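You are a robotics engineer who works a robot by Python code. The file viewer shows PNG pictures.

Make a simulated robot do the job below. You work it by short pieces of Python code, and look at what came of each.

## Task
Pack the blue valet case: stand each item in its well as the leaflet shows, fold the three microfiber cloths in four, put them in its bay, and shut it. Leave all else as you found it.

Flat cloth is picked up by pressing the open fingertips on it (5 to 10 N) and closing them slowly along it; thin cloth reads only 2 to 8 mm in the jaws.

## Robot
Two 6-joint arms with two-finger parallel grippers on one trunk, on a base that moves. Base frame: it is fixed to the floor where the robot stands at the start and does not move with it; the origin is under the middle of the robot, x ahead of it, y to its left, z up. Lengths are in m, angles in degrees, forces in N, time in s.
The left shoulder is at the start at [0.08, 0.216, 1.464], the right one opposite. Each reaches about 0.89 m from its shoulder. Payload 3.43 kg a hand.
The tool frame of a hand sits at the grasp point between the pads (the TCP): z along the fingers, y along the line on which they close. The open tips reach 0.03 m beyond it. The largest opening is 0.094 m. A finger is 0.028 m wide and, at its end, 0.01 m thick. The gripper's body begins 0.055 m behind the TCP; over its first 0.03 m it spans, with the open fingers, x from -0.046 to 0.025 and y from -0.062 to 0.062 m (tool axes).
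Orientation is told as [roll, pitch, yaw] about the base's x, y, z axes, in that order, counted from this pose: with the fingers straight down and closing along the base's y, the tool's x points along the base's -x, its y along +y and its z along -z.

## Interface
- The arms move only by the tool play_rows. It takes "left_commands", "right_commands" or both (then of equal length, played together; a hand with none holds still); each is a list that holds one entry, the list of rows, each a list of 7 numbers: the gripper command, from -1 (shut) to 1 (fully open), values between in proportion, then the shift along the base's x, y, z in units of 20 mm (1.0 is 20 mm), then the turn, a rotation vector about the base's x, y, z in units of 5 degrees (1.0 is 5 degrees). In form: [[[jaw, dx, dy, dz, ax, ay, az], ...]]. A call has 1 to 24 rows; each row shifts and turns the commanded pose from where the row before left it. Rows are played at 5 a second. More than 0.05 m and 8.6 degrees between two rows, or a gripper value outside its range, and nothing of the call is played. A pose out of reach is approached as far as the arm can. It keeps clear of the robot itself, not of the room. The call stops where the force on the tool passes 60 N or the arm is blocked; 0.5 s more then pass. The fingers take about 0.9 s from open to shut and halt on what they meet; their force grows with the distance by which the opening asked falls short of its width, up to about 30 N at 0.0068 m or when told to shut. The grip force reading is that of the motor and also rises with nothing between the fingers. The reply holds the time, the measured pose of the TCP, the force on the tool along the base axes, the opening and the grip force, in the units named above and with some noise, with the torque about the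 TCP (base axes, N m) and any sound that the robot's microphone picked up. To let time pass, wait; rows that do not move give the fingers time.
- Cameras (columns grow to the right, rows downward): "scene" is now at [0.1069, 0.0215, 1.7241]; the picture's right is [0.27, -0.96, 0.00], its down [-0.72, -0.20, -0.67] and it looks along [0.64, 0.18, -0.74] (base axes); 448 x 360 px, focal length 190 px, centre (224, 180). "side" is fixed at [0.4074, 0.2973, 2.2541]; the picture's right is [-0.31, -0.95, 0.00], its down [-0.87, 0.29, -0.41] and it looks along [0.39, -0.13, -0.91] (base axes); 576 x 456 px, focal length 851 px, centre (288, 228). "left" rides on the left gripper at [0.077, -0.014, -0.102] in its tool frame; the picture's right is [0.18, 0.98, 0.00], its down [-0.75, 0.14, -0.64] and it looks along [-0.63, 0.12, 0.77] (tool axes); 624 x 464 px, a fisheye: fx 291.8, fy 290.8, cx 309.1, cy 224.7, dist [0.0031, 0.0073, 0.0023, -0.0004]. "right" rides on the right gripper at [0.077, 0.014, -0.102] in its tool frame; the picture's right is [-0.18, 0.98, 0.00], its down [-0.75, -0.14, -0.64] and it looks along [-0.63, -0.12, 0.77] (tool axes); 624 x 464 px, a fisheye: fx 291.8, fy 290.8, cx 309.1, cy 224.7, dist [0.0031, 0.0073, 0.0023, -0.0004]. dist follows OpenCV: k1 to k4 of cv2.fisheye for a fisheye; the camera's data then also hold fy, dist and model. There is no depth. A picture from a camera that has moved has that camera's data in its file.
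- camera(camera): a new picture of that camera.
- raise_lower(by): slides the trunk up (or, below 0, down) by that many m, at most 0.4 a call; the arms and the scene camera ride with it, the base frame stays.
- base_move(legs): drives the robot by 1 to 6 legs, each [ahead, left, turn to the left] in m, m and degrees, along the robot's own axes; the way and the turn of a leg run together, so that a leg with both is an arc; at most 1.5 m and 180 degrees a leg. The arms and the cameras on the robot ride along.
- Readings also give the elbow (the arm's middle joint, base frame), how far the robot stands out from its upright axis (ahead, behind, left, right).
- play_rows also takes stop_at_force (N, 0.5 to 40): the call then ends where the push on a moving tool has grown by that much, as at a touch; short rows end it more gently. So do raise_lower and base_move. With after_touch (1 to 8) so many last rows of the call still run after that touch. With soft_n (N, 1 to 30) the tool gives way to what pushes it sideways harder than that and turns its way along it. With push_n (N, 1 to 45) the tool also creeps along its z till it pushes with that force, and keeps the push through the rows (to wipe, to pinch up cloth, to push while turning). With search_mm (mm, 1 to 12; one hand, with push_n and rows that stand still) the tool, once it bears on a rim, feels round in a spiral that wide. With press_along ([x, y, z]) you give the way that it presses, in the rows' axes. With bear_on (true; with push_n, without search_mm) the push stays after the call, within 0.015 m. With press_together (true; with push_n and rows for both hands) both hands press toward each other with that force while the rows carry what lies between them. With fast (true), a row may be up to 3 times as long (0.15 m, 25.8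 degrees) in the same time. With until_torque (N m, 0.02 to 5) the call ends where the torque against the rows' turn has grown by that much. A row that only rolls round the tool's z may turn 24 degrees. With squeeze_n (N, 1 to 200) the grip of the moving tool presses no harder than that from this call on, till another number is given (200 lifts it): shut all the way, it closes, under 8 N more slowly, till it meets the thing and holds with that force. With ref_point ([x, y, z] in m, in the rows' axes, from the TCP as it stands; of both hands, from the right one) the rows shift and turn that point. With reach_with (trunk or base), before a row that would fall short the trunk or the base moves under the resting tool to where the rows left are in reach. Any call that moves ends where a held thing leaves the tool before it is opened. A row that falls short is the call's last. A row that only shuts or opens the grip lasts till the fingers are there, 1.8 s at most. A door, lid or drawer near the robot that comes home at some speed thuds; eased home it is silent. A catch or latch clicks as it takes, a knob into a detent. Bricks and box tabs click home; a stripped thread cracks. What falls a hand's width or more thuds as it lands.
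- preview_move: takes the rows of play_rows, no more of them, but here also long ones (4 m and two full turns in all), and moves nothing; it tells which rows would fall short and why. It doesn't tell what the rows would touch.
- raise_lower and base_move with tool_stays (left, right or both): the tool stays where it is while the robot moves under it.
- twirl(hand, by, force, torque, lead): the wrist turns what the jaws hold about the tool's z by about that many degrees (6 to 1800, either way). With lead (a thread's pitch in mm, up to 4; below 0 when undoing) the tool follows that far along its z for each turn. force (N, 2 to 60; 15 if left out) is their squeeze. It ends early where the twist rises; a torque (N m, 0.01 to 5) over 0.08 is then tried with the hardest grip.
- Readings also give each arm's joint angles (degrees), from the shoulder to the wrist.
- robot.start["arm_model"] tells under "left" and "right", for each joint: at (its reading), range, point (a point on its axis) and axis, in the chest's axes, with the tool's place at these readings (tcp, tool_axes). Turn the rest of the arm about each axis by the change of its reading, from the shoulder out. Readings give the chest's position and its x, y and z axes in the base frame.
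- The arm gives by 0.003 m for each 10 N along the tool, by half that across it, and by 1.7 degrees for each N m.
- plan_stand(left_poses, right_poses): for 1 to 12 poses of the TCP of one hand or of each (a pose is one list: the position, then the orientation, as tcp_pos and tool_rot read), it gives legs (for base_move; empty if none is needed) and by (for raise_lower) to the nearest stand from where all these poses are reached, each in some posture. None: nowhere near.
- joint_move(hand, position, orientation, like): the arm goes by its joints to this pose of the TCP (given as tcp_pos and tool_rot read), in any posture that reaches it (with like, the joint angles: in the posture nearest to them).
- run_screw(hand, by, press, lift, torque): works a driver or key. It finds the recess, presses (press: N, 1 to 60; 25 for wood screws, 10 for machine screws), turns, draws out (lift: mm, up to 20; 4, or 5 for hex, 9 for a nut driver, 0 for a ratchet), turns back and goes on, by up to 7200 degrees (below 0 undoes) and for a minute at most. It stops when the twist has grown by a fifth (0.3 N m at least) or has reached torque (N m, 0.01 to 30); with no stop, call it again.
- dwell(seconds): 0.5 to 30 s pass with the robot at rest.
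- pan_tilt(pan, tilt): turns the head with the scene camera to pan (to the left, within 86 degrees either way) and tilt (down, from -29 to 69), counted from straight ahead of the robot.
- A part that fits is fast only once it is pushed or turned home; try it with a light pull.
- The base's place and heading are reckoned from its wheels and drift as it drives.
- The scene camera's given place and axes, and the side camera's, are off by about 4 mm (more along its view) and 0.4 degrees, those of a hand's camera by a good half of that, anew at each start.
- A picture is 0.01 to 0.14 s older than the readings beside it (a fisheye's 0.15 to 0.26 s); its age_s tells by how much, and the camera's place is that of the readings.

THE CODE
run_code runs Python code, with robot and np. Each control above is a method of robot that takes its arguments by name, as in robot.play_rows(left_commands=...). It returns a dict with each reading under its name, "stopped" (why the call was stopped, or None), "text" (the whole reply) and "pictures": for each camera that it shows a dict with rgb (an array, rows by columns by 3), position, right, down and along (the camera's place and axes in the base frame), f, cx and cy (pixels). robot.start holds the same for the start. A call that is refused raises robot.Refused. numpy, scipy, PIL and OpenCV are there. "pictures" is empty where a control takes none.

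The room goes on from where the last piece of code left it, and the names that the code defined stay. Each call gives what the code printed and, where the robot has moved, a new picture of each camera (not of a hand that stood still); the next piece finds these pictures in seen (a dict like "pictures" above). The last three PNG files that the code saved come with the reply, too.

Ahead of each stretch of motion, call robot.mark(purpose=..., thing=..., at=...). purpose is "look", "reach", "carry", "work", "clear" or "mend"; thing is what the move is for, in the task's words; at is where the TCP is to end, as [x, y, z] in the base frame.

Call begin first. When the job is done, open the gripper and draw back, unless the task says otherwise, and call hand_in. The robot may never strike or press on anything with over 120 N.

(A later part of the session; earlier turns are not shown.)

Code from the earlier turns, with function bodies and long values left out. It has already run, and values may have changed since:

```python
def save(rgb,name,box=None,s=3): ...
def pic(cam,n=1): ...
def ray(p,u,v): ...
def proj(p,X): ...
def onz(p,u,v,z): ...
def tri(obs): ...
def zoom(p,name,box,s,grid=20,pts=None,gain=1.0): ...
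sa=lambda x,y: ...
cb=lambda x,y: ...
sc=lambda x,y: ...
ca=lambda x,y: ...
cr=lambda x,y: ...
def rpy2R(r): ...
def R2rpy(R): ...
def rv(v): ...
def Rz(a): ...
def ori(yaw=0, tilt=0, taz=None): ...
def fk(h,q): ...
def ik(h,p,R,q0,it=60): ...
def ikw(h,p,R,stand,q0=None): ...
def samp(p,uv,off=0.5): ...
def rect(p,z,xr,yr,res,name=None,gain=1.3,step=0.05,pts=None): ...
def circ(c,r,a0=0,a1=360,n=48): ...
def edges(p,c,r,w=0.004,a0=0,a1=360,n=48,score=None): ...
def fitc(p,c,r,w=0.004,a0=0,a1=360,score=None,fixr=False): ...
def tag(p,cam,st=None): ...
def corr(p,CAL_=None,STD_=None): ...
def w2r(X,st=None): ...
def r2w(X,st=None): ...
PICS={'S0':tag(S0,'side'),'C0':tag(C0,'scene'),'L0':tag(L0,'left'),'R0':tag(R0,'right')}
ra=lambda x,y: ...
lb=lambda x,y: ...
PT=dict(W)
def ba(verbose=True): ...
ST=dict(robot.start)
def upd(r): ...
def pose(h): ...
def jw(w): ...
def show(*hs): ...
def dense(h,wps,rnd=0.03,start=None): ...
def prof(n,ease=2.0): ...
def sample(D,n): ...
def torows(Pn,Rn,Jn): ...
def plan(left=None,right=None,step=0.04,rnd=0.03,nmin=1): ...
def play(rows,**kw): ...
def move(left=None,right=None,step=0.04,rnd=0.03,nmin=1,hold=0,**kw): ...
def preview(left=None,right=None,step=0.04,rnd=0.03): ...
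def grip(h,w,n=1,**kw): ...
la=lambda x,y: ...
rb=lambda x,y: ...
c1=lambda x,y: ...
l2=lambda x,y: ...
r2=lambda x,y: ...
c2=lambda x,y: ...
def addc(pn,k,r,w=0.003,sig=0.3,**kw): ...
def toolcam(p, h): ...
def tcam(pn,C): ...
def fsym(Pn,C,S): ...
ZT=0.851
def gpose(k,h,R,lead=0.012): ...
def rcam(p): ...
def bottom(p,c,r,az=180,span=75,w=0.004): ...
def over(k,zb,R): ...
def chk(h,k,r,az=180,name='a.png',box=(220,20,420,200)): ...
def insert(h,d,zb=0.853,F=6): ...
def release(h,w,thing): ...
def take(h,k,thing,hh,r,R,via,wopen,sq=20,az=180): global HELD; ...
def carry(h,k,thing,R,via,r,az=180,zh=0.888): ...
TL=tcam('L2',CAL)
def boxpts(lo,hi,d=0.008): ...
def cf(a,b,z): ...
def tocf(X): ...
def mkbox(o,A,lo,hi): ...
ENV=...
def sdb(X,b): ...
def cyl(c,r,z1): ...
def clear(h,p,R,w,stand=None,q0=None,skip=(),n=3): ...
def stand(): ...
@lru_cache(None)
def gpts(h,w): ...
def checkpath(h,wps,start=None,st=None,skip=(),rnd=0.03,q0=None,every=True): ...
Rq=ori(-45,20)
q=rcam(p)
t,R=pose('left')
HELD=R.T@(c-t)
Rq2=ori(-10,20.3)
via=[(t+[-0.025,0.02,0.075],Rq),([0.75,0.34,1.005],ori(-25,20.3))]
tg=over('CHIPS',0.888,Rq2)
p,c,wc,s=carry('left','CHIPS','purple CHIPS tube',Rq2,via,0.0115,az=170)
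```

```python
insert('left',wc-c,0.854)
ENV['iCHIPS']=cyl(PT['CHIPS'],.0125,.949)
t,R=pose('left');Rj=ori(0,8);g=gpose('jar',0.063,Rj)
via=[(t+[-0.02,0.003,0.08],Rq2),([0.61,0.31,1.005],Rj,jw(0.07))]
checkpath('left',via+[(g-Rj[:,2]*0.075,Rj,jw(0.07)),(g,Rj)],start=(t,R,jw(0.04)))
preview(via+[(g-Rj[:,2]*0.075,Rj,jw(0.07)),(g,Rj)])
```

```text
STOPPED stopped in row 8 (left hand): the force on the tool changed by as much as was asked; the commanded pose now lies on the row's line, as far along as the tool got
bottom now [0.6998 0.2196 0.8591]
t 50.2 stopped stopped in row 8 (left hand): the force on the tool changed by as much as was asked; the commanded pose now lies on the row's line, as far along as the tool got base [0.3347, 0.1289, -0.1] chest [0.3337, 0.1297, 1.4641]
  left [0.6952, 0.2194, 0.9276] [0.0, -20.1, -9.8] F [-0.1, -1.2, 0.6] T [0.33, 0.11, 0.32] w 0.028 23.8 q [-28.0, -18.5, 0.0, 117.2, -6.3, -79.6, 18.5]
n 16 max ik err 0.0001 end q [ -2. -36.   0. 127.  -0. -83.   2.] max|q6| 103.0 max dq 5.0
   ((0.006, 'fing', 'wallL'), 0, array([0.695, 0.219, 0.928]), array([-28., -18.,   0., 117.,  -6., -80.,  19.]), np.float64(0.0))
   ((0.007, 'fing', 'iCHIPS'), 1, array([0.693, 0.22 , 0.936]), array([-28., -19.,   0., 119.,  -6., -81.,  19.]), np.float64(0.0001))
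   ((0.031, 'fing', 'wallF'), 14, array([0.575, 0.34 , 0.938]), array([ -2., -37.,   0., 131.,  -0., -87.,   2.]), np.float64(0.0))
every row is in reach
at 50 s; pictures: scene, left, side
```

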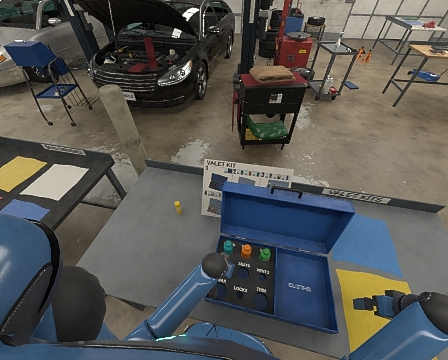

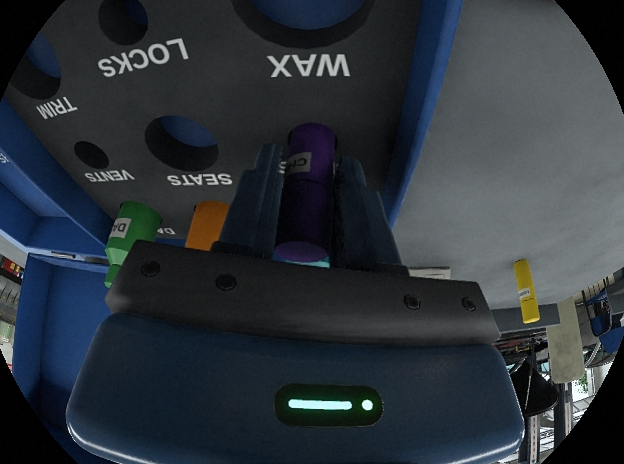

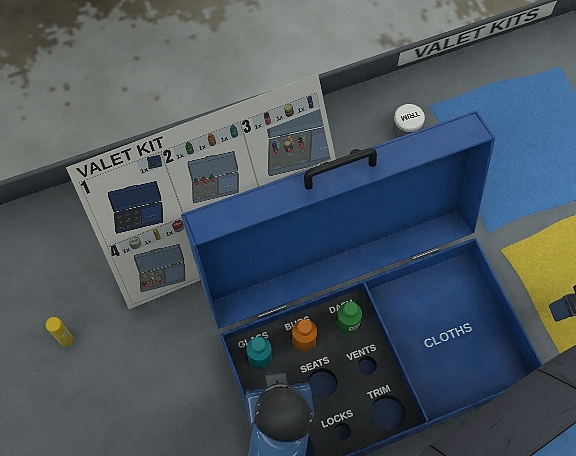

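```python
release('left',0.04,'purple CHIPS tube')
p=take('left','jar','brown SEATS jar',0.062,0.0225,Rj,via,0.07)
q=rcam(p);t,R=pose('left');c=t+R@HELD
zoom(p,'a.png',(230,80,400,280),5,grid=10,gain=1.8,pts=np.r_[proj(q,circ(c,0.0225)),proj(q,circ(c+[0,0,0.062],0.0215))])
```

```text
t 53.4 stopped None base [0.3347, 0.1289, -0.1] chest [0.333, 0.1297, 1.4641]
  left [0.5788, 0.3396, 0.9135] [0.2, -8.1, -0.2] F [0.7, -0.9, -0.8] T [0.25, 0.03, 0.14] w 0.0703 0.1 q [-2.3, -35.8, 0.0, 126.7, -0.5, -82.8, 2.3]
t 55.0 stopped None base [0.3347, 0.1289, -0.1] chest [0.3337, 0.1298, 1.4641]
  left [0.5784, 0.3391, 0.9137] [0.2, -8.1, -0.2] F [2.9, 0.1, 1.1] T [0.07, 0.29, 0.06] w 0.0445 17.8 q [-2.5, -36.0, 0.0, 126.8, -0.5, -82.8, 2.6]
foot [0.5782 0.3392 0.851 ] model [0.5806 0.3397 0.9132] 0.00013 HELD [ 0.009  -0.0001  0.062 ]
at 55 s; pictures: scene, left, side, a.png
```

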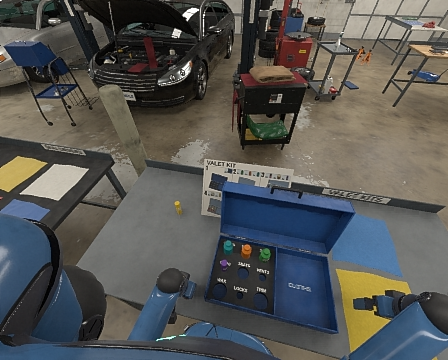

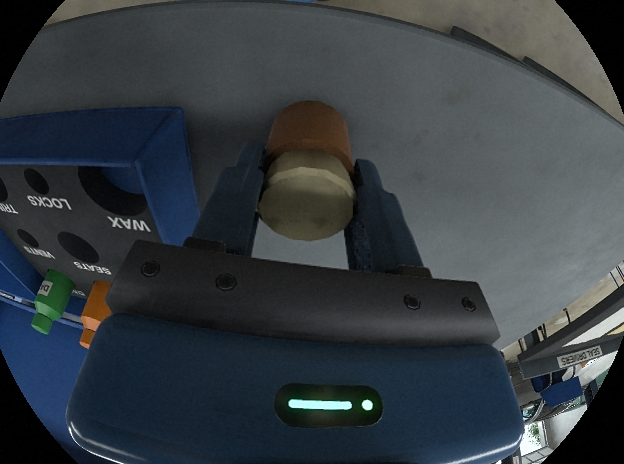

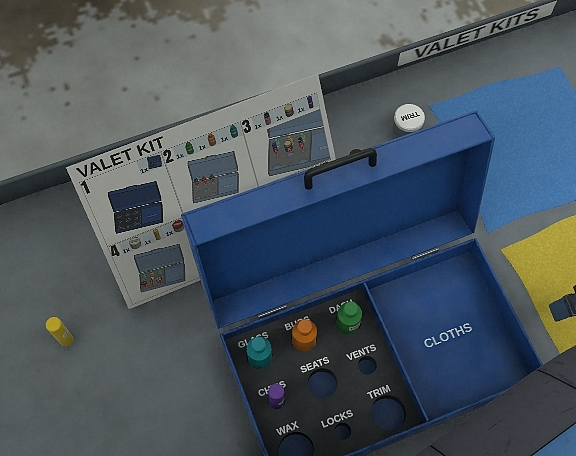

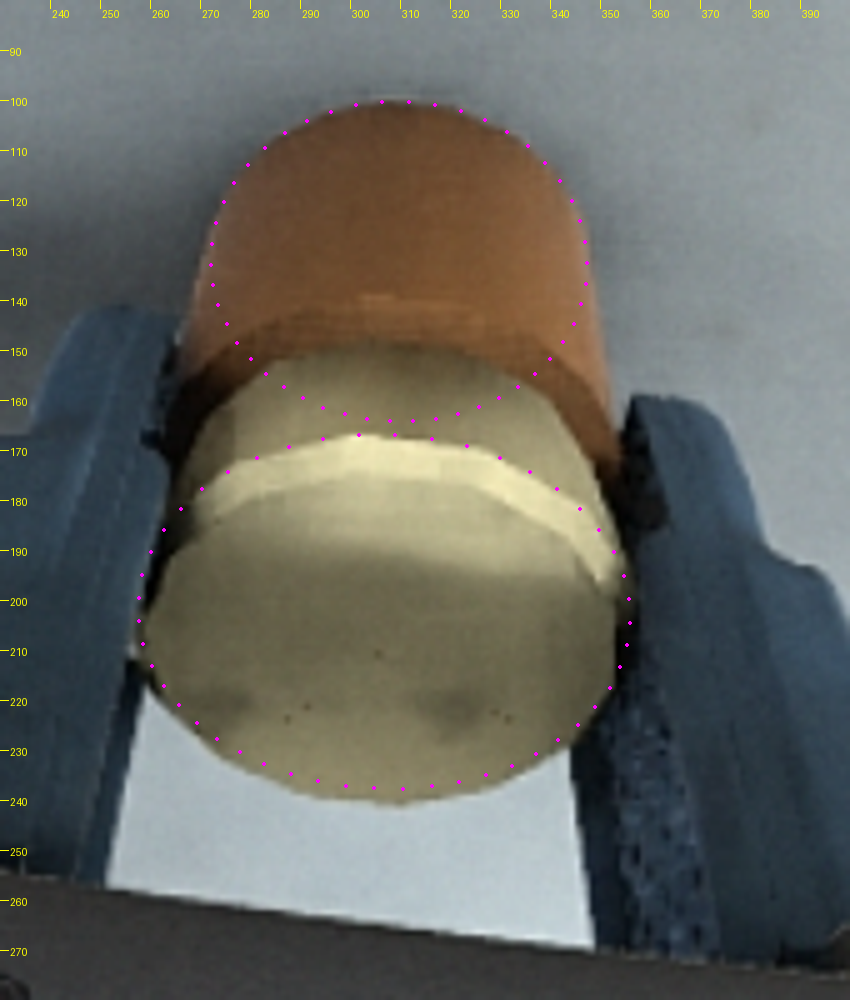

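```python
via=[(t+[0.005,-0.005,0.082],Rj),([0.635,0.16,0.995],Rj)]
tg=over('SEATS',0.888,Rj);checkpath('left',via+[(tg+[0,0,.045],Rj),(tg,Rj),(tg-[0,0,.03],Rj)],start=(t,R,jw(0.045)))
p,c,wc,s=carry('left','SEATS','brown SEATS jar',Rj,via,0.0225)
if not s and np.linalg.norm((wc-c)[:2])<0.004: insert('left',wc-c,0.854)
```

```text
n 20 max ik err 0.0001 end q [-38.  -4.   0. 104.  -5. -95.  38.] max|q6| 108.0 max dq 7.0
   ((0.009, 'fing', 'foam'), 20, array([0.704, 0.139, 0.921]), array([-38.,  -4.,   0., 104.,  -5., -95.,  38.]), np.float64(0.0001))
   ((0.028, 'fing', 'iCHIPS'), 17, array([0.704, 0.139, 0.968]), array([ -38.,   -2.,    0.,  112.,   -5., -103.,   37.]), np.float64(0.0))
   ((0.031, 'fing', 'table'), 0, array([0.578, 0.339, 0.914]), array([ -3., -36.,   0., 127.,  -1., -83.,   3.]), np.float64(0.0))
   ((0.035, 'fing', 'wallL'), 1, array([0.579, 0.339, 0.923]), array([ -3., -36.,   0., 128.,  -1., -84.,   3.]), np.float64(0.0001))
bottom [0.7042 0.1393 0.8873] slip [-0.1  0.1  0. ] 0.00013 well [0.7031 0.1391 0.8805] vs model [-1.1  0.1  0. ] 0.0001 well-bottom [-1.  -0.2 -6.8]
STOPPED stopped in row 8 (left hand): the force on the tool changed by as much as was asked; the commanded pose now lies on the row's line, as far along as the tool got
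bottom now [0.703  0.1392 0.859 ]
t 60.0 stopped stopped in row 8 (left hand): the force on the tool changed by as much as was asked; the commanded pose now lies on the row's line, as far along as the tool got base [0.3347, 0.1289, -0.1] chest [0.3338, 0.1297, 1.4641]
  left [0.7034, 0.1395, 0.9217] [-0.2, -7.9, -0.1] F [0.2, -2.4, 1.4] T [0.32, 0.32, 0.21] w 0.0445 18.3 q [-38.0, -3.8, 0.0, 104.9, -4.8, -94.7, 37.4]
at 60 s; pictures: scene, left, side, a.png
```

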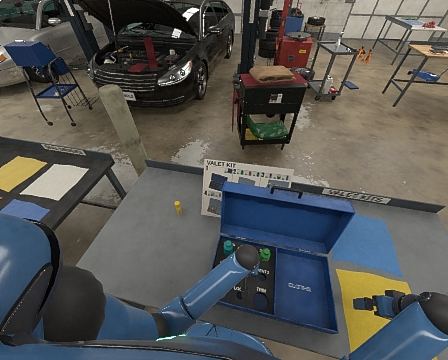

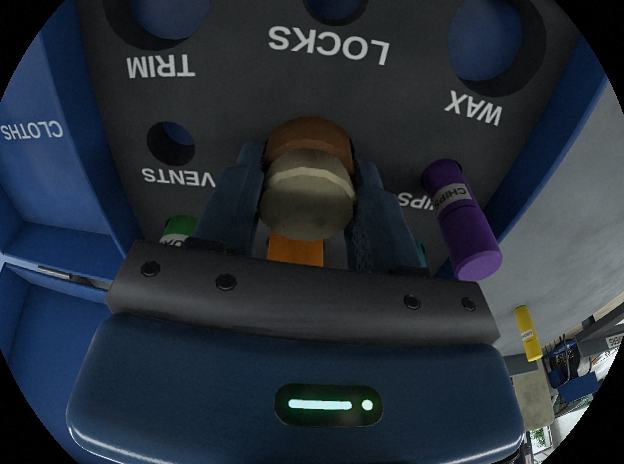

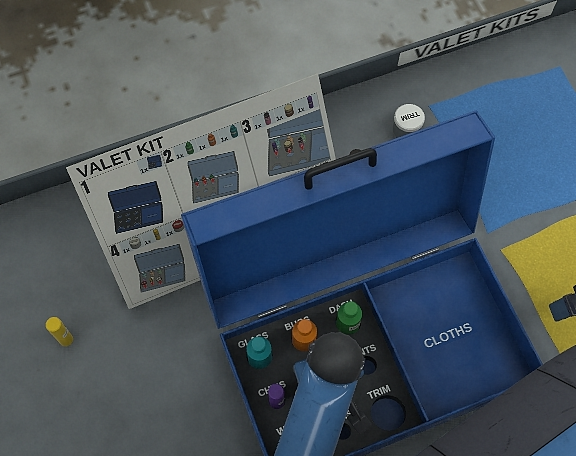

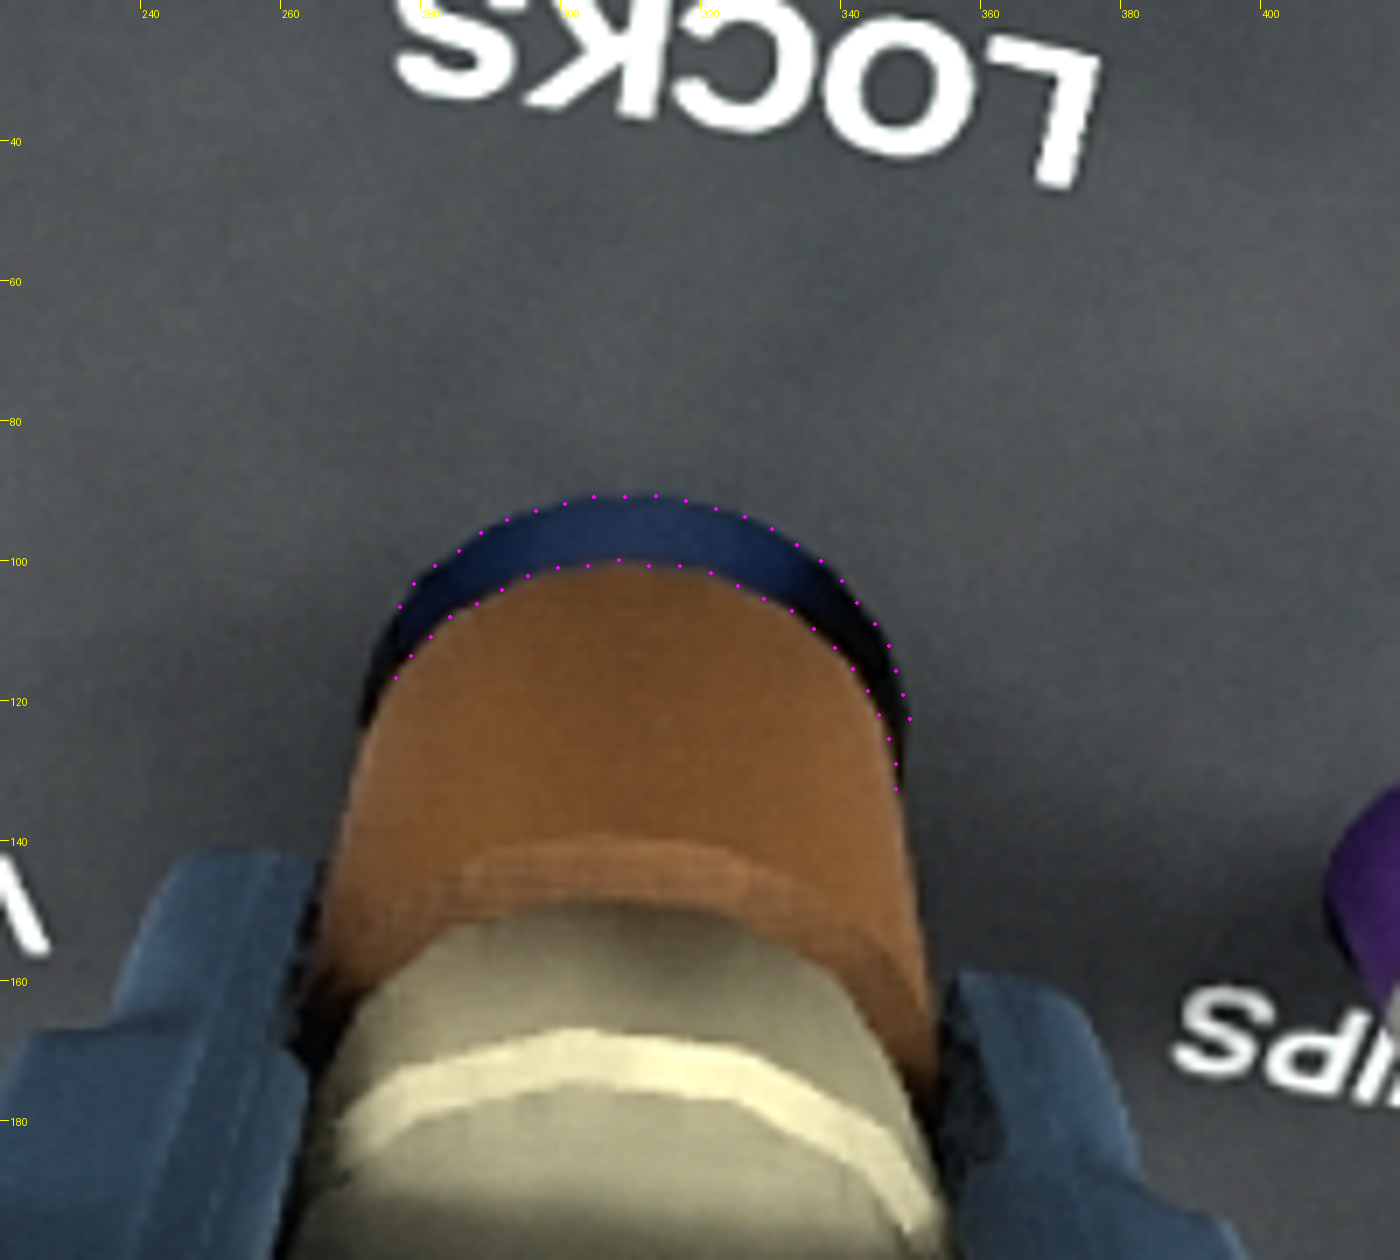

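```python
ENV['iSEATS']=cyl(PT['SEATS'],.0225,.922)
release('left',0.058,'brown SEATS jar');t,R=pose('left')
Ry=ori(0,12)
via=[(t+[-0.012,0,0.085],Ry),([0.71,0.30,1.015],Ry,jw(0.05)),([0.86,0.50,1.01],Ry)]
p=take('left','yellow','yellow LOCKS tube',0.068,0.0115,Ry,via,0.05)
HELD_Y=HELD.copy()
Sc=corr(PICS['S0']);print('TRIM',onz(Sc,409.5,116.5,0.895),'VENTS',onz(Sc,357,155.5,0.94),onz(Sc,357,155.5,0.92))
q=corr(PICS['R2']);print('grey thing',onz(q,395,244,ZT),onz(q,384,252,ZT))
```

```text
t 64.8 stopped None base [0.3346, 0.1289, -0.1] chest [0.3339, 0.1299, 1.4641]
  left [0.9164, 0.526, 0.9193] [0.0, -11.9, 0.3] F [0.0, -0.6, 0.0] T [0.21, 0.18, 0.05] w 0.0495 0.0 q [21.7, 22.8, 0.0, 69.4, 4.3, -81.2, -21.4]
t 66.3 stopped None base [0.3346, 0.1289, -0.1] chest [0.3335, 0.1297, 1.4641]
  left [0.9164, 0.5257, 0.9192] [0.0, -11.9, 0.3] F [1.6, -0.9, 0.5] T [0.27, 0.39, 0.16] w 0.027 17.8 q [21.7, 22.9, 0.0, 69.3, 4.3, -81.1, -21.4]
foot [0.919  0.5265 0.851 ] model [0.9186 0.5257 0.9396] 0.00014 HELD [0.0115 0.0008 0.0673]
TRIM [ 1.1235 -0.1783  0.895 ] VENTS [ 1.0547 -0.0455  0.94  ] [ 1.0646 -0.0507  0.92  ]
grey thing [ 0.9781 -0.1765  0.851 ] [ 0.9976 -0.1952  0.851 ]
at 66 s; pictures: scene, left, side
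```

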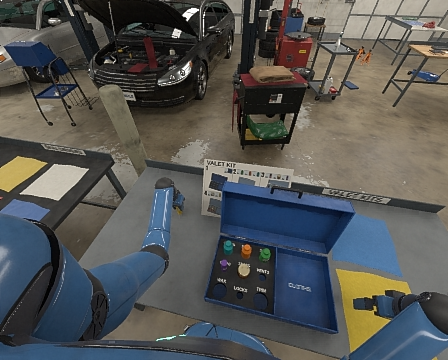

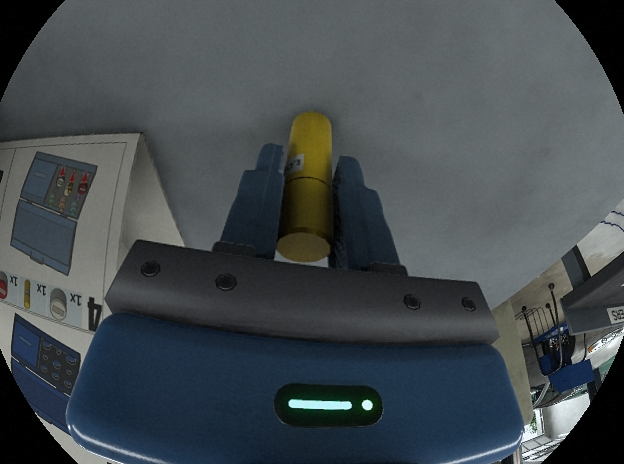

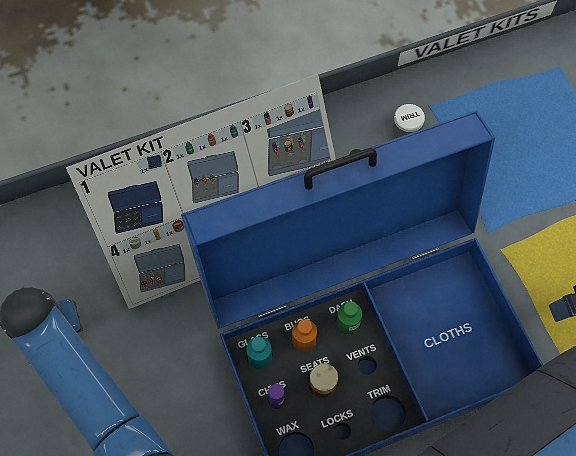

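```python
Cc=corr(PICS['C1']);print('legs',onz(Cc,346,306,0),onz(Cc,361,292,0),onz(Cc,150,259,0),onz(Cc,116,251,0))
for n,q in dict(tFL=ca(48,797),tBR=cr(922,332),tF1=cr(0,876),tF2=cr(1316,1150),tR=cr(1316,1040)).items():print(n,onz(Cc,*q,ZT),tocf(onz(Cc,*q,ZT)))
PT['vents']=np.array([1.055,-0.046,0.94]);PT['trim']=np.array([1.1235,-0.178,0.895]);PT['wax']=np.array([1.005,-0.168,0.89])
ENV['trim']=cyl(PT['trim'],.028,.897);ENV['wax']=cyl(PT['wax'],.028,.895)
def quick(h,p,R,st,q0):
    q,e,pts=ikw(h,p,R,st,q0)
    if e>1e-3:return -1,q
    s=np.linspace(0,1,14)[:,None];U=pts[1]+(pts[3]-pts[1])*s;F=pts[3]+(pts[5]-pts[3])*s
    return min(min(sdb(U,ENV[m]).min()-.06,sdb(F,ENV[m]).min()-.048) for m in('lid','table','handle','leaf')),q
cands=[]
for yaw in(30,45,60,75,90):
    for tilt in(20,30,40,50):
        R=ori(yaw,tilt);g=gpose('vents',0.068,R);D,_,_=clear('right',g,R,0.046);print(yaw,tilt,D[:2])
        if D[0][0]>0.008:cands.append((yaw,tilt,R,g))
import time;t0=time.time();res=[]
for y in(-0.3,-0.38,-0.46,-0.54):
    x=0.52-0.052*y-0.15
    for hd in(30,45,60,75):
        for z in(1.464,1.36,1.26):
            best=(-1,)
            for yaw,tilt,R,g in cands:
                c,q=quick('right',g,R,(x,y,hd,z),[0,45,0,40,0,-60,0])
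                if c>best[0] and q[3]>15:best=(round(c,3),yaw,tilt,q.round(0))
            if best[0]>0.0:print(round(x,3),y,hd,z,best)
print(time.time()-t0)
```

```text
legs [ 0.6254 -0.8037  0.    ] [ 0.7597 -0.9325  0.    ] [0.5327 0.8217 0.    ] [0.5123 1.1582 0.    ]
tFL [0.4782 0.8455 0.851 ] [-0.3194  0.8224  0.851 ]
tBR [ 1.2876 -0.7996  0.851 ] [ 0.3999 -0.8641  0.851 ]
tF1 [ 0.5218 -0.0405  0.851 ] [-0.3238 -0.0647  0.851 ]
tF2 [ 0.5666 -0.8134  0.851 ] [-0.3208 -0.8388  0.851 ]
tR [ 0.6394 -0.8439  0.851 ] [-0.2498 -0.8732  0.851 ]
30 20 [(-0.024, 'cam', 'lid'), (-0.018, 'wrist', 'lid')]
30 30 [(-0.03, 'cam', 'lid'), (-0.03, 'wrist', 'lid')]
30 40 [(-0.03, 'cam', 'lid'), (-0.029, 'wrist', 'lid')]
30 50 [(-0.03, 'cam', 'lid'), (-0.03, 'wrist', 'lid')]
45 20 [(-0.01, 'cam', 'lid'), (-0.006, 'wrist', 'lid')]
45 30 [(-0.029, 'wrist', 'lid'), (-0.018, 'cam', 'lid')]
45 40 [(-0.03, 'wrist', 'lid'), (-0.022, 'cam', 'lid')]
45 50 [(-0.03, 'wrist', 'lid'), (-0.022, 'cam', 'lid')]
60 20 [(0.01, 'wrist', 'lid'), (0.012, 'cam', 'lid')]
60 30 [(-0.008, 'wrist', 'lid'), (0.007, 'cam', 'lid')]
60 40 [(-0.02, 'wrist', 'lid'), (0.005, 'cam', 'lid')]
60 50 [(-0.012, 'wrist', 'lid'), (0.005, 'cam', 'wax')]
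75 20 [(0.017, 'fing', 'leaf'), (0.022, 'body', 'leaf')]
75 30 [(0.018, 'fing', 'leaf'), (0.021, 'wrist', 'lid')]
75 40 [(0.017, 'wrist', 'lid'), (0.02, 'fing', 'leaf')]
75 50 [(0.005, 'cam', 'wax'), (0.019, 'fing', 'leaf')]
90 20 [(0.025, 'body', 'leaf'), (0.026, 'fing', 'leaf')]
90 30 [(0.024, 'fing', 'leaf'), (0.035, 'fing', 'table')]
90 40 [(0.022, 'fing', 'leaf'), (0.029, 'cam', 'wax')]
90 50 [(0.005, 'cam', 'wax'), (0.021, 'fing', 'leaf')]
0.39 -0.38 30 1.36 (np.float64(0.01), 90, 40, array([ -5.,  44.,   0.,  43.,  35., -66., -63.]))
0.39 -0.38 30 1.26 (np.float64(0.011), 90, 40, array([ -5.,  44.,   0.,  61.,  32., -81., -53.]))
0.39 -0.38 45 1.464 (np.float64(0.004), 90, 40, array([ 12.,  36.,   0.,  39.,  40., -58., -74.]))
0.39 -0.38 45 1.36 (np.float64(0.007), 90, 40, array([ 12.,  31.,   0.,  66.,  34., -76., -59.]))
0.39 -0.38 45 1.26 (np.float64(0.008), 90, 40, array([ 12.,  34.,   0.,  79.,  33., -90., -51.]))
0.39 -0.38 60 1.26 (np.float64(0.001), 90, 40, array([ 32.,  27.,   0.,  91.,  35., -96., -51.]))
0.394 -0.46 30 1.26 (np.float64(0.018), 90, 40, array([-11.,  56.,   0.,  38.,  31., -69., -54.]))
0.394 -0.46 45 1.36 (np.float64(0.015), 90, 40, array([  6.,  41.,   0.,  49.,  33., -66., -58.]))
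0.394 -0.46 45 1.26 (np.float64(0.018), 90, 40, array([  6.,  42.,   0.,  65.,  30., -81., -48.]))
0.394 -0.46 60 1.464 (np.float64(0.009), 90, 40, array([ 24.,  34.,   0.,  42.,  38., -57., -70.]))
0.394 -0.46 60 1.36 (np.float64(0.012), 90, 40, array([ 24.,  30.,   0.,  68.,  33., -75., -56.]))
0.394 -0.46 60 1.26 (np.float64(0.013), 90, 40, array([ 24.,  33.,   0.,  81.,  31., -89., -48.]))
0.394 -0.46 75 1.464 (np.float64(0.002), 90, 40, array([ 45.,  26.,   0.,  57.,  38., -65., -71.]))
0.394 -0.46 75 1.36 (np.float64(0.004), 90, 40, array([ 45.,  24.,   0.,  78.,  34., -81., -59.]))
0.394 -0.46 75 1.26 (np.float64(0.005), 90, 40, array([ 45.,  28.,   0.,  90.,  34., -94., -50.]))
0.398 -0.54 45 1.26 (np.float64(0.024), 90, 40, array([ -0.,  54.,   0.,  42.,  29., -68., -49.]))
0.398 -0.54 60 1.36 (np.float64(0.019), 90, 40, array([ 18.,  41.,   0.,  50.,  32., -65., -55.]))
0.398 -0.54 60 1.26 (np.float64(0.022), 90, 40, array([ 18.,  42.,   0.,  66.,  29., -80., -46.]))
0.398 -0.54 75 1.464 (np.float64(0.012), 90, 40, array([ 37.,  36.,   0.,  38.,  39., -54., -69.]))
0.398 -0.54 75 1.36 (np.float64(0.015), 90, 40, array([ 37.,  32.,   0.,  66.,  32., -73., -55.]))
0.398 -0.54 75 1.26 (np.float64(0.017), 90, 40, array([ 37.,  35.,   0.,  79.,  31., -87., -46.]))
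2.5035817623138428
at 66 s; pictures: none, as the robot has not moved
```

```python
Q0=[0,45,0,40,0,-60,0]
def bestgrasp(k,hh,w,st,yaws,tilts,skip):
    out=[]
    for yaw in yaws:
        for tilt in tilts:
            R=ori(yaw,tilt);g=gpose(k,hh,R);D,q,e=clear('right',g,R,w,st,Q0,skip=skip+('table',),n=2)
            if e<1e-3 and q[3]>15:out.append((D[0][0],yaw,tilt,D,q.round(0)))
    return sorted(out,key=lambda o:-o[0])[:3]
for st in((0.385,-0.46,45,1.30),(0.385,-0.46,40,1.26),(0.385,-0.50,50,1.28),(0.385,-0.42,40,1.28)):
    print(st)
    for o in bestgrasp('vents',0.068,.046,st,(90,100,110,120),(30,40,50),()):print('  vents',o)
    for o in bestgrasp('trim',0.055,.075,st,(45,60,75,90),(20,25,30),('trim',)):print('  trim',o)
    for o in bestgrasp('wax',0.055,.075,st,(60,75,90,105),(20,25,30),('wax',)):print('  wax',o)
    for k,yaw,tilt,z in(('VENTS',45,40,.93),('VENTS',45,40,1.0),('TRIM',30,25,.915),('WAX',30,25,.915),('WAX',35,30,.915),('WAX',35,30,.97)):
        q,e,pts=ikw('right',np.r_[PT[k][:2],z],ori(yaw,tilt),st,Q0);print('  well',k,q.round(0),round(e,4),pts[3].round(2))
    print('  left LOCKS',ikw('left',np.r_[PT['LOCKS'][:2],.93],ori(10,12),st,Q0)[:2],ikw('left',np.r_[PT['LOCKS'][:2],1.0],ori(10,12),st,Q0)[:2])
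R=ori(100,40);print(robot.plan_stand(right_poses=[[*gpose('vents',.068,R),*R2rpy(R)],[*gpose('trim',.055,ori(60,25)),*R2rpy(ori(60,25))],[0.9,-0.9,0.9,0,0,0]])['text'])
print(robot.plan_stand(right_poses=[[1.2,-0.35,0.9,0,0,0]])['text'])
print(robot.plan_stand(right_poses=[[1.25,-0.45,0.9,0,0,0]])['text'])
```

```text
(0.385, -0.46, 45, 1.3)
  vents (0.027, 110, 40, [(0.027, 'cam', 'trim'), (0.032, 'fing', 'leaf')], array([  8.,  55.,   0.,  34.,  39., -78., -78.]))
  vents (0.026, 100, 40, [(0.026, 'fore', 'lid'), (0.027, 'fing', 'leaf')], array([  7.,  47.,   0.,  48.,  36., -77., -65.]))
  vents (0.016, 90, 40, [(0.016, 'fore', 'lid'), (0.022, 'fing', 'leaf')], array([  6.,  42.,   0.,  58.,  31., -75., -53.]))
  trim (0.04, 45, 20, [(0.04, 'fing', 'wax'), (0.054, 'fore', 'lid')], array([ 11.,  40.,   0.,  66.,   4., -86., -10.]))
  trim (0.039, 45, 25, [(0.039, 'fing', 'wax'), (0.055, 'body', 'wax')], array([ 11.,  37.,   0.,  71.,   5., -83., -11.]))
  trim (0.038, 45, 30, [(0.038, 'fing', 'wax'), (0.05, 'body', 'wax')], array([ 11.,  33.,   0.,  75.,   6., -79., -11.]))
  wax (0.018, 105, 30, [(0.018, 'body', 'lid'), (0.022, 'fing', 'lid')], array([  12.,   30.,    0.,   81.,   29., -100.,  -64.]))
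  wax (0.016, 105, 25, [(0.016, 'body', 'lid'), (0.021, 'fing', 'lid')], array([  10.,   31.,    0.,   81.,   24., -102.,  -63.]))
  wax (0.013, 90, 30, [(0.013, 'body', 'lid'), (0.014, 'fing', 'lid')], array([ 11.,  26.,   0.,  88.,  25., -95., -49.]))
  well VENTS [-43.  30.   0.  81. -26. -81.  40.] 0.0001 [ 0.6  -0.34  1.01]
  well VENTS [-43.  34.   0.  88. -26. -90.  35.] 0.0002 [ 0.6  -0.32  1.02]
  well TRIM [-49.  39.   0.  69. -23. -96.  60.] 0.0 [ 0.57 -0.3   1.04]
  well WAX [-49.  63.   0.  25. -21. -75.  66.] 0.0704 [ 0.57 -0.22  1.17]
  well WAX [-50.  62.   0.  25. -24. -71.  63.] 0.0596 [ 0.57 -0.22  1.16]
  well WAX [-50.  65.   0.  28. -25. -76.  61.] 0.0452 [ 0.56 -0.21  1.18]
  left LOCKS (array([   7.5303,   25.5421,    0.    ,   97.3307,    8.8236, -113.7197,  -38.3255]), np.float64(9.835677936656807e-05)) (array([   7.5801,   31.4492,    0.    ,  102.2411,    9.8126, -115.    ,  -36.361 ]), np.float64(0.05963596282379433))
(0.385, -0.46, 40, 1.26)
  vents (0.027, 100, 40, [(0.027, 'fing', 'leaf'), (0.028, 'fore', 'lid')], array([  2.,  52.,   0.,  45.,  35., -79., -63.]))
  vents (0.027, 110, 40, [(0.027, 'cam', 'trim'), (0.032, 'fing', 'leaf')], array([  3.,  61.,   0.,  28.,  39., -78., -77.]))
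  vents (0.017, 90, 40, [(0.017, 'fore', 'lid'), (0.022, 'fing', 'leaf')], array([  0.,  47.,   0.,  55.,  31., -77., -51.]))
  trim (0.04, 45, 20, [(0.04, 'fing', 'wax'), (0.055, 'fore', 'lid')], array([  5.,  45.,   0.,  64.,   3., -89.,  -9.]))
  trim (0.039, 45, 25, [(0.039, 'fing', 'wax'), (0.055, 'body', 'wax')], array([  5.,  41.,   0.,  69.,   4., -86.,  -9.]))
  trim (0.038, 45, 30, [(0.038, 'fing', 'wax'), (0.05, 'body', 'wax')], array([  5.,  38.,   0.,  74.,   5., -83., -10.]))
  wax (0.018, 105, 30, [(0.018, 'body', 'lid'), (0.022, 'fing', 'lid')], array([   6.,   35.,    0.,   80.,   29., -103.,  -61.]))
  wax (0.016, 105, 25, [(0.016, 'body', 'lid'), (0.021, 'fing', 'lid')], array([   4.,   36.,    0.,   80.,   24., -105.,  -61.]))
  wax (0.013, 90, 30, [(0.013, 'body', 'lid'), (0.014, 'fing', 'lid')], array([  5.,  31.,   0.,  87.,  24., -99., -47.]))
  well VENTS [-47.  35.   0.  80. -25. -84.  37.] 0.0 [ 0.6  -0.34  0.98]
  well VENTS [-47.  40.   0.  85. -25. -93.  33.] 0.0 [ 0.6  -0.31  1.  ]
  well TRIM [-53.  44.   0.  67. -22. -98.  58.] 0.0 [ 0.57 -0.3   1.02]
  well WAX [-53.  65.   0.  26. -20. -79.  64.] 0.0761 [ 0.56 -0.23  1.14]
  well WAX [-54.  63.   0.  30. -24. -75.  60.] 0.0627 [ 0.56 -0.24  1.13]
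  well WAX [-54.  80.   0.   2. -26. -66.  65.] 0.0564 [ 0.56 -0.21  1.23]
  left LOCKS (array([  13.8198,   26.4357,    0.    ,  104.3738,    9.7371, -115.    ,  -38.0248]), np.float64(0.0426214858591544)) (array([  14.0131,   33.9568,    0.    ,  108.5649,   11.4376, -115.    ,  -35.4801]), np.float64(0.11576679539627655))
(0.385, -0.5, 50, 1.28)
  vents (0.027, 100, 40, [(0.027, 'fing', 'leaf'), (0.029, 'cam', 'trim')], array([ 10.,  49.,   0.,  48.,  35., -77., -62.]))
  vents (0.027, 110, 40, [(0.027, 'cam', 'trim'), (0.032, 'fing', 'leaf')], array([ 11.,  57.,   0.,  33.,  38., -78., -75.]))
  vents (0.019, 90, 40, [(0.019, 'fore', 'lid'), (0.022, 'fing', 'leaf')], array([  9.,  45.,   0.,  57.,  30., -75., -50.]))
  trim (0.04, 45, 20, [(0.04, 'fing', 'wax'), (0.057, 'fore', 'lid')], array([ 14.,  42.,   0.,  66.,   3., -88.,  -8.]))
  trim (0.039, 45, 25, [(0.039, 'fing', 'wax'), (0.055, 'body', 'wax')], array([ 14.,  38.,   0.,  71.,   4., -85.,  -8.]))
  trim (0.038, 45, 30, [(0.038, 'fing', 'wax'), (0.05, 'body', 'wax')], array([ 14.,  35.,   0.,  76.,   5., -81.,  -9.]))
  wax (0.018, 105, 30, [(0.018, 'body', 'lid'), (0.022, 'fing', 'lid')], array([  15.,   32.,    0.,   82.,   29., -101.,  -61.]))
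  wax (0.016, 105, 25, [(0.016, 'body', 'lid'), (0.021, 'fing', 'lid')], array([  13.,   33.,    0.,   81.,   24., -103.,  -60.]))
  wax (0.013, 90, 30, [(0.013, 'body', 'lid'), (0.014, 'fing', 'lid')], array([ 13.,  28.,   0.,  88.,  24., -97., -46.]))
  well VENTS [-38.  34.   0.  78. -27. -82.  40.] 0.0 [ 0.61 -0.34  1.  ]
  well VENTS [-38.  39.   0.  83. -26. -91.  36.] 0.0001 [ 0.61 -0.32  1.02]
  well TRIM [-45.  44.   0.  63. -23. -95.  61.] 0.0002 [ 0.58 -0.3   1.04]
  well WAX [-45.  72.   0.   8. -22. -68.  69.] 0.0885 [ 0.57 -0.22  1.21]
  well WAX [-45.  70.   0.  11. -26. -64.  67.] 0.0775 [ 0.57 -0.23  1.19]
  well WAX [-45.  68.   0.  25. -24. -76.  61.] 0.0632 [ 0.57 -0.23  1.18]
  left LOCKS (array([   4.2454,   34.1769,    0.    ,   86.3097,    8.9708, -111.5911,  -40.2825]), np.float64(2.383250003652298e-05)) (array([   4.2644,   39.6814,    0.    ,   90.4841,    9.7578, -115.    ,  -38.5417]), np.float64(0.03897369813005359))
(0.385, -0.42, 40, 1.28)
  vents (0.027, 110, 40, [(0.027, 'cam', 'trim'), (0.029, 'fore', 'lid')], array([  5.,  52.,   0.,  42.,  39., -84., -76.]))
  vents (0.027, 120, 40, [(0.027, 'cam', 'trim'), (0.029, 'fore', 'lid')], array([  6.,  65.,   0.,  17.,  40., -81., -92.]))
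  vents (0.023, 100, 40, [(0.023, 'fore', 'lid'), (0.027, 'fing', 'leaf')], array([  5.,  46.,   0.,  54.,  36., -82., -64.]))
  trim (0.04, 45, 20, [(0.04, 'fing', 'wax'), (0.051, 'fore', 'lid')], array([  8.,  40.,   0.,  70.,   4., -90., -12.]))
  trim (0.039, 45, 25, [(0.039, 'fing', 'wax'), (0.055, 'body', 'wax')], array([  8.,  37.,   0.,  75.,   6., -87., -13.]))
  trim (0.038, 45, 30, [(0.038, 'fing', 'wax'), (0.05, 'body', 'wax')], array([  9.,  34.,   0.,  79.,   7., -83., -13.]))
  wax (0.018, 105, 30, [(0.018, 'body', 'lid'), (0.022, 'fing', 'lid')], array([  10.,   30.,    0.,   84.,   30., -104.,  -65.]))
  wax (0.016, 105, 25, [(0.016, 'body', 'lid'), (0.021, 'fing', 'lid')], array([   8.,   31.,    0.,   84.,   25., -106.,  -64.]))
  wax (0.013, 90, 30, [(0.013, 'body', 'lid'), (0.014, 'fing', 'lid')], array([  8.,  26.,   0.,  91.,  26., -99., -50.]))
  well VENTS [-46.  28.   0.  89. -25. -85.  36.] 0.0 [ 0.6  -0.33  0.98]
  well VENTS [-46.  32.   0.  95. -25. -95.  32.] 0.0 [ 0.6  -0.31  0.99]
  well TRIM [ -54.   36.    0.   78.  -23. -101.   57.] 0.0 [ 0.57 -0.29  1.01]
  well WAX [-54.  75.   0.   2. -23. -66.  70.] 0.046 [ 0.56 -0.18  1.22]
  well WAX [-54.  74.   0.   2. -28. -62.  69.] 0.0346 [ 0.56 -0.18  1.21]
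  well WAX [-54.  78.   0.   2. -27. -66.  67.] 0.0227 [ 0.56 -0.17  1.24]
  left LOCKS (array([  10.6469,   20.5136,    0.    ,  109.8933,    9.0782, -115.    ,  -35.3199]), np.float64(0.03760163487735578)) (array([  10.8544,   28.1624,    0.    ,  114.953 ,   10.7983, -115.    ,  -32.7459]), np.float64(0.11710817045184867))
legs: [[0.075, -0.375, 0.0], [0.0, 0.0, 15.0]]
by: -0.2
legs: None
by: None
legs: [[1.2, -0.075, 0.0], [0.0, 0.0, -30.0]]
by: 0.0
at 66 s; pictures: scene, side
```

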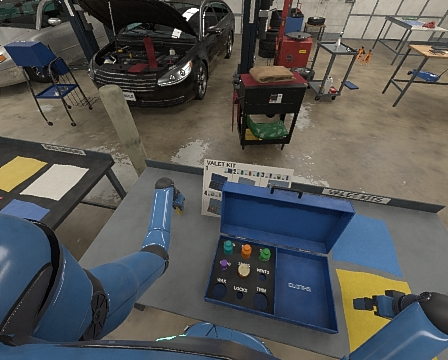

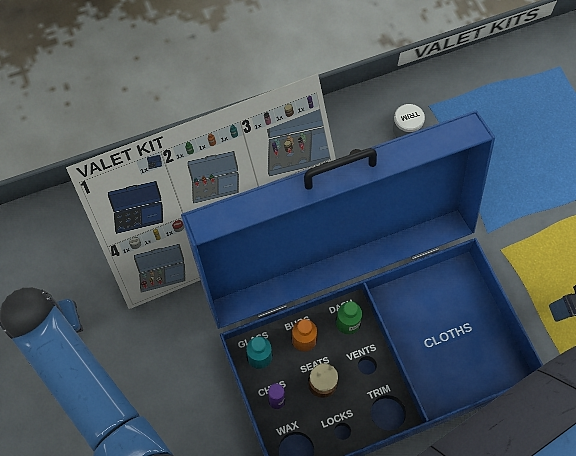

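```python
for y in(-0.28,-0.32,-0.36):
  for hd in(25,32,40):
    for z in(1.40,1.35):
        st=(0.39,y,hd,z)
        v=bestgrasp('vents',0.068,.046,st,(100,110,120),(40,45),())
        w=bestgrasp('wax',0.055,.07,st,(100,110),(25,30),('wax',))
        tr=bestgrasp('trim',0.055,.075,st,(45,),(25,),('trim',))
        q,e,pts=ikw('right',np.r_[PT['WAX'][:2],.915],ori(32,28),st,Q0)
        ql,el,_=ikw('left',np.r_[PT['LOCKS'][:2],1.0],ori(15,12),st,Q0)
        print(st,'v',v[0][:3]+(v[0][4][3],) if v else None,'w',w[0][:3] if w else None,'t',tr[0][0] if tr else None,'WAXwell',round(e,3),q.round(0),'L',round(el,3),ql[5].round(0))
```

```text
(0.39, -0.28, 25, 1.4) v (0.014, 100, 45, np.float64(34.0)) w (0.02, 110, 30) t 0.039 WAXwell 0.0 [-67.  50.   0.  28. -26. -66.  68.] L 0.01 -115.0
(0.39, -0.28, 25, 1.35) v (0.015, 100, 45, np.float64(50.0)) w (0.02, 110, 30) t 0.039 WAXwell 0.0 [-67.  46.   0.  45. -25. -77.  62.] L 0.086 -115.0
(0.39, -0.28, 32, 1.4) v (0.014, 110, 45, np.float64(34.0)) w (0.02, 110, 30) t 0.039 WAXwell 0.0 [-62.  42.   0.  43. -26. -73.  67.] L 0.008 -115.0
(0.39, -0.28, 32, 1.35) v (0.015, 110, 45, np.float64(49.0)) w (0.02, 110, 30) t 0.039 WAXwell 0.0 [-62.  41.   0.  55. -25. -82.  62.] L 0.079 -115.0
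(0.39, -0.28, 40, 1.4) v (0.011, 110, 45, np.float64(49.0)) w (0.02, 110, 30) t 0.037 WAXwell 0.0 [-56.  36.   0.  55. -25. -79.  66.] L 0.003 -115.0
(0.39, -0.28, 40, 1.35) v (0.012, 110, 45, np.float64(60.0)) w (0.02, 110, 30) t 0.037 WAXwell 0.0 [-56.  36.   0.  64. -25. -87.  62.] L 0.069 -115.0
(0.39, -0.32, 25, 1.4) v None w (0.02, 110, 30) t 0.039 WAXwell 0.031 [-67.  53.   0.  25. -25. -64.  67.] L 0.012 -115.0
(0.39, -0.32, 25, 1.35) v (0.019, 100, 45, np.float64(40.0)) w (0.02, 110, 30) t 0.039 WAXwell 0.011 [-67.  59.   0.  20. -26. -66.  67.] L 0.084 -115.0
(0.39, -0.32, 32, 1.4) v (0.019, 100, 45, np.float64(40.0)) w (0.02, 110, 30) t 0.039 WAXwell 0.013 [-61.  55.   0.  20. -27. -63.  71.] L 0.008 -115.0
(0.39, -0.32, 32, 1.35) v (0.019, 100, 45, np.float64(54.0)) w (0.02, 110, 30) t 0.039 WAXwell 0.0 [-61.  53.   0.  31. -26. -72.  67.] L 0.075 -115.0
(0.39, -0.32, 40, 1.4) v (0.017, 100, 45, np.float64(54.0)) w (0.02, 110, 30) t 0.039 WAXwell 0.0 [-55.  47.   0.  33. -27. -70.  70.] L 0.001 -115.0
(0.39, -0.32, 40, 1.35) v (0.018, 100, 45, np.float64(64.0)) w (0.02, 110, 30) t 0.039 WAXwell 0.0 [-55.  45.   0.  48. -25. -80.  65.] L 0.063 -115.0
(0.39, -0.36, 25, 1.4) v None w (0.02, 110, 30) t 0.039 WAXwell 0.07 [-66.  62.   0.   8. -26. -56.  70.] L 0.012 -115.0
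(0.39, -0.36, 25, 1.35) v (0.019, 100, 45, np.float64(21.0)) w (0.02, 110, 30) t 0.039 WAXwell 0.048 [-67.  58.   0.  25. -23. -68.  64.] L 0.078 -115.0
(0.39, -0.36, 32, 1.4) v (0.019, 100, 45, np.float64(23.0)) w (0.02, 110, 30) t 0.039 WAXwell 0.049 [-61.  64.   0.   2. -27. -54.  74.] L 0.005 -115.0
(0.39, -0.36, 32, 1.35) v (0.019, 100, 45, np.float64(44.0)) w (0.02, 110, 30) t 0.039 WAXwell 0.034 [-61.  65.   0.   8. -27. -61.  71.] L 0.068 -115.0
(0.39, -0.36, 40, 1.4) v (0.019, 100, 45, np.float64(45.0)) w (0.02, 110, 30) t 0.039 WAXwell 0.027 [-55.  64.   0.   2. -29. -55.  77.] L 0.0 -114.0
(0.39, -0.36, 40, 1.35) v (0.019, 100, 45, np.float64(57.0)) w (0.02, 110, 30) t 0.039 WAXwell 0.004 [-55.  62.   0.  12. -28. -64.  73.] L 0.054 -115.0
at 66 s; pictures: none, as the robot has not moved
```

```python
b=np.r_[ST['chest position'][:2],0];t,R=pose('left')
Lw=[(t+[-0.01,0,0.06],Ry),(b+[0.33,0.40,1.01],ori(0,16))]
Rw=[(b+[0.49,-0.44,1.085],ori(55,27),jw(0.046))]
checkpath('right',Rw);checkpath('left',Lw,start=(t,R,jw(.027)));preview(Lw,Rw)
```

```text
n 15 max ik err 0.0212 end q [  40.   22.    0.   97.   31. -115.  -80.] max|q6| 115.0 max dq 4.0
   ((0.102, 'fing', 'wallR'), 0, array([ 0.662, -0.272,  1.04 ]), array([  41.,   -6.,    0.,  129.,    7., -115.,  -37.]), np.float64(0.0013))
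   ((0.108, 'fing', 'lid'), 15, array([ 0.824, -0.31 ,  1.085]), array([  40.,   22.,    0.,   97.,   31., -115.,  -80.]), np.float64(0.0212))
n 15 max ik err 0.0001 end q [  44.  -11.    0.  127.   11. -104.  -40.] max|q6| 104.0 max dq 5.0
   ((0.036, 'fing', 'table'), 0, array([0.916, 0.526, 0.919]), array([ 21.,  23.,   0.,  69.,   4., -81., -21.]), np.float64(0.0))
right hand would fall short: row 3, 5, 7 (row 3: joint 5 at its end (1 is at the shoulder); short by 0.021 m and 7.0 degrees; no clear posture reaches the last pose from here; it does with the base -0.071 m ahead and 0.071 to the left; it does with the tool turned by [-8.0, -11.0, -7.0] degrees about the base axes; with reach_with the robot looks for a place from which the rows are in reach)
at 66 s; pictures: scene, side
```

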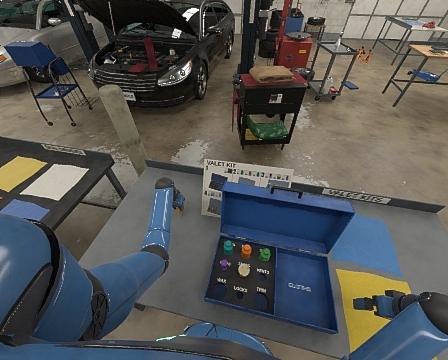

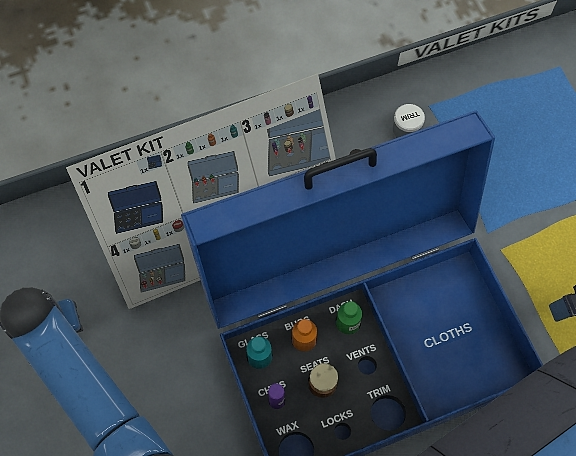

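```python
Rw=[(b+[0.505,-0.43,1.06],ori(48,30),jw(0.046))]
checkpath('right',Rw);preview(Lw,Rw)
robot.mark(purpose='reach',thing='pink VENTS item behind the lid (yellow LOCKS tube held)',at=[1.05,-0.32,0.985])
r=move(Lw,Rw);show()
th=np.radians(40.1);d=np.array([0.39,-0.32])-np.array(ST['robot x, y, heading'][:2]);al_=(Rz(-20.05+0.1)[:2,:2]@d)/np.sinc(th/2/np.pi);print(al_)
if not r['stopped']:
    r=upd(robot.base_move(legs=[[float(al_[0]),float(al_[1]),40.1]]));show();print(ST['stands out'])
```

```text
n 14 max ik err 0.0013 end q [  39.   20.    0.   96.   32. -110.  -74.] max|q6| 115.0 max dq 4.0
   ((0.084, 'fing', 'lid'), 14, array([ 0.838, -0.3  ,  1.06 ]), array([  39.,   20.,    0.,   96.,   32., -110.,  -74.]), np.float64(0.0001))
   ((0.102, 'fing', 'wallR'), 0, array([ 0.662, -0.272,  1.04 ]), array([  41.,   -6.,    0.,  129.,    7., -115.,  -37.]), np.float64(0.0013))
every row is in reach
t 69.0 stopped None base [0.3347, 0.1289, -0.1] chest [0.3337, 0.1298, 1.4641]
  left [0.6635, 0.5294, 1.0106] [0.2, -16.2, -0.3] F [0.0, -2.6, -0.2] T [0.47, 0.25, 0.23] w 0.027 17.0 q [44.0, -11.5, 0.0, 127.5, 11.4, -103.8, -40.2]
  right [0.8386, -0.3005, 1.0604] [0.0, -30.1, 48.1] F [-1.2, -2.4, 0.6] T [0.2, -0.24, 0.08] w 0.045 0.1 q [38.9, 19.8, 0.0, 95.5, 32.3, -110.3, -74.5]
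[-0.1033 -0.45  ]
t 72.7 stopped None base [0.3911, -0.3165, 41.3] chest [0.3884, -0.3127, 1.4641]
  left [0.3705, 0.2047, 1.01] [0.1, -16.2, 41.3] F [2.4, -0.4, -0.4] T [0.09, 0.28, 0.18] w 0.027 17.6 q [44.0, -11.5, 0.0, 127.5, 11.4, -103.8, -40.2]
  right [1.0518, -0.3002, 1.0606] [-0.1, -30.0, 89.6] F [0.7, -0.7, 0.6] T [0.13, -0.1, 0.1] w 0.045 0.0 q [38.9, 19.8, 0.0, 95.5, 32.3, -110.3, -74.4]
[0.55, 0.39, 0.46, 0.57]
at 73 s; pictures: scene, right, left, side
```

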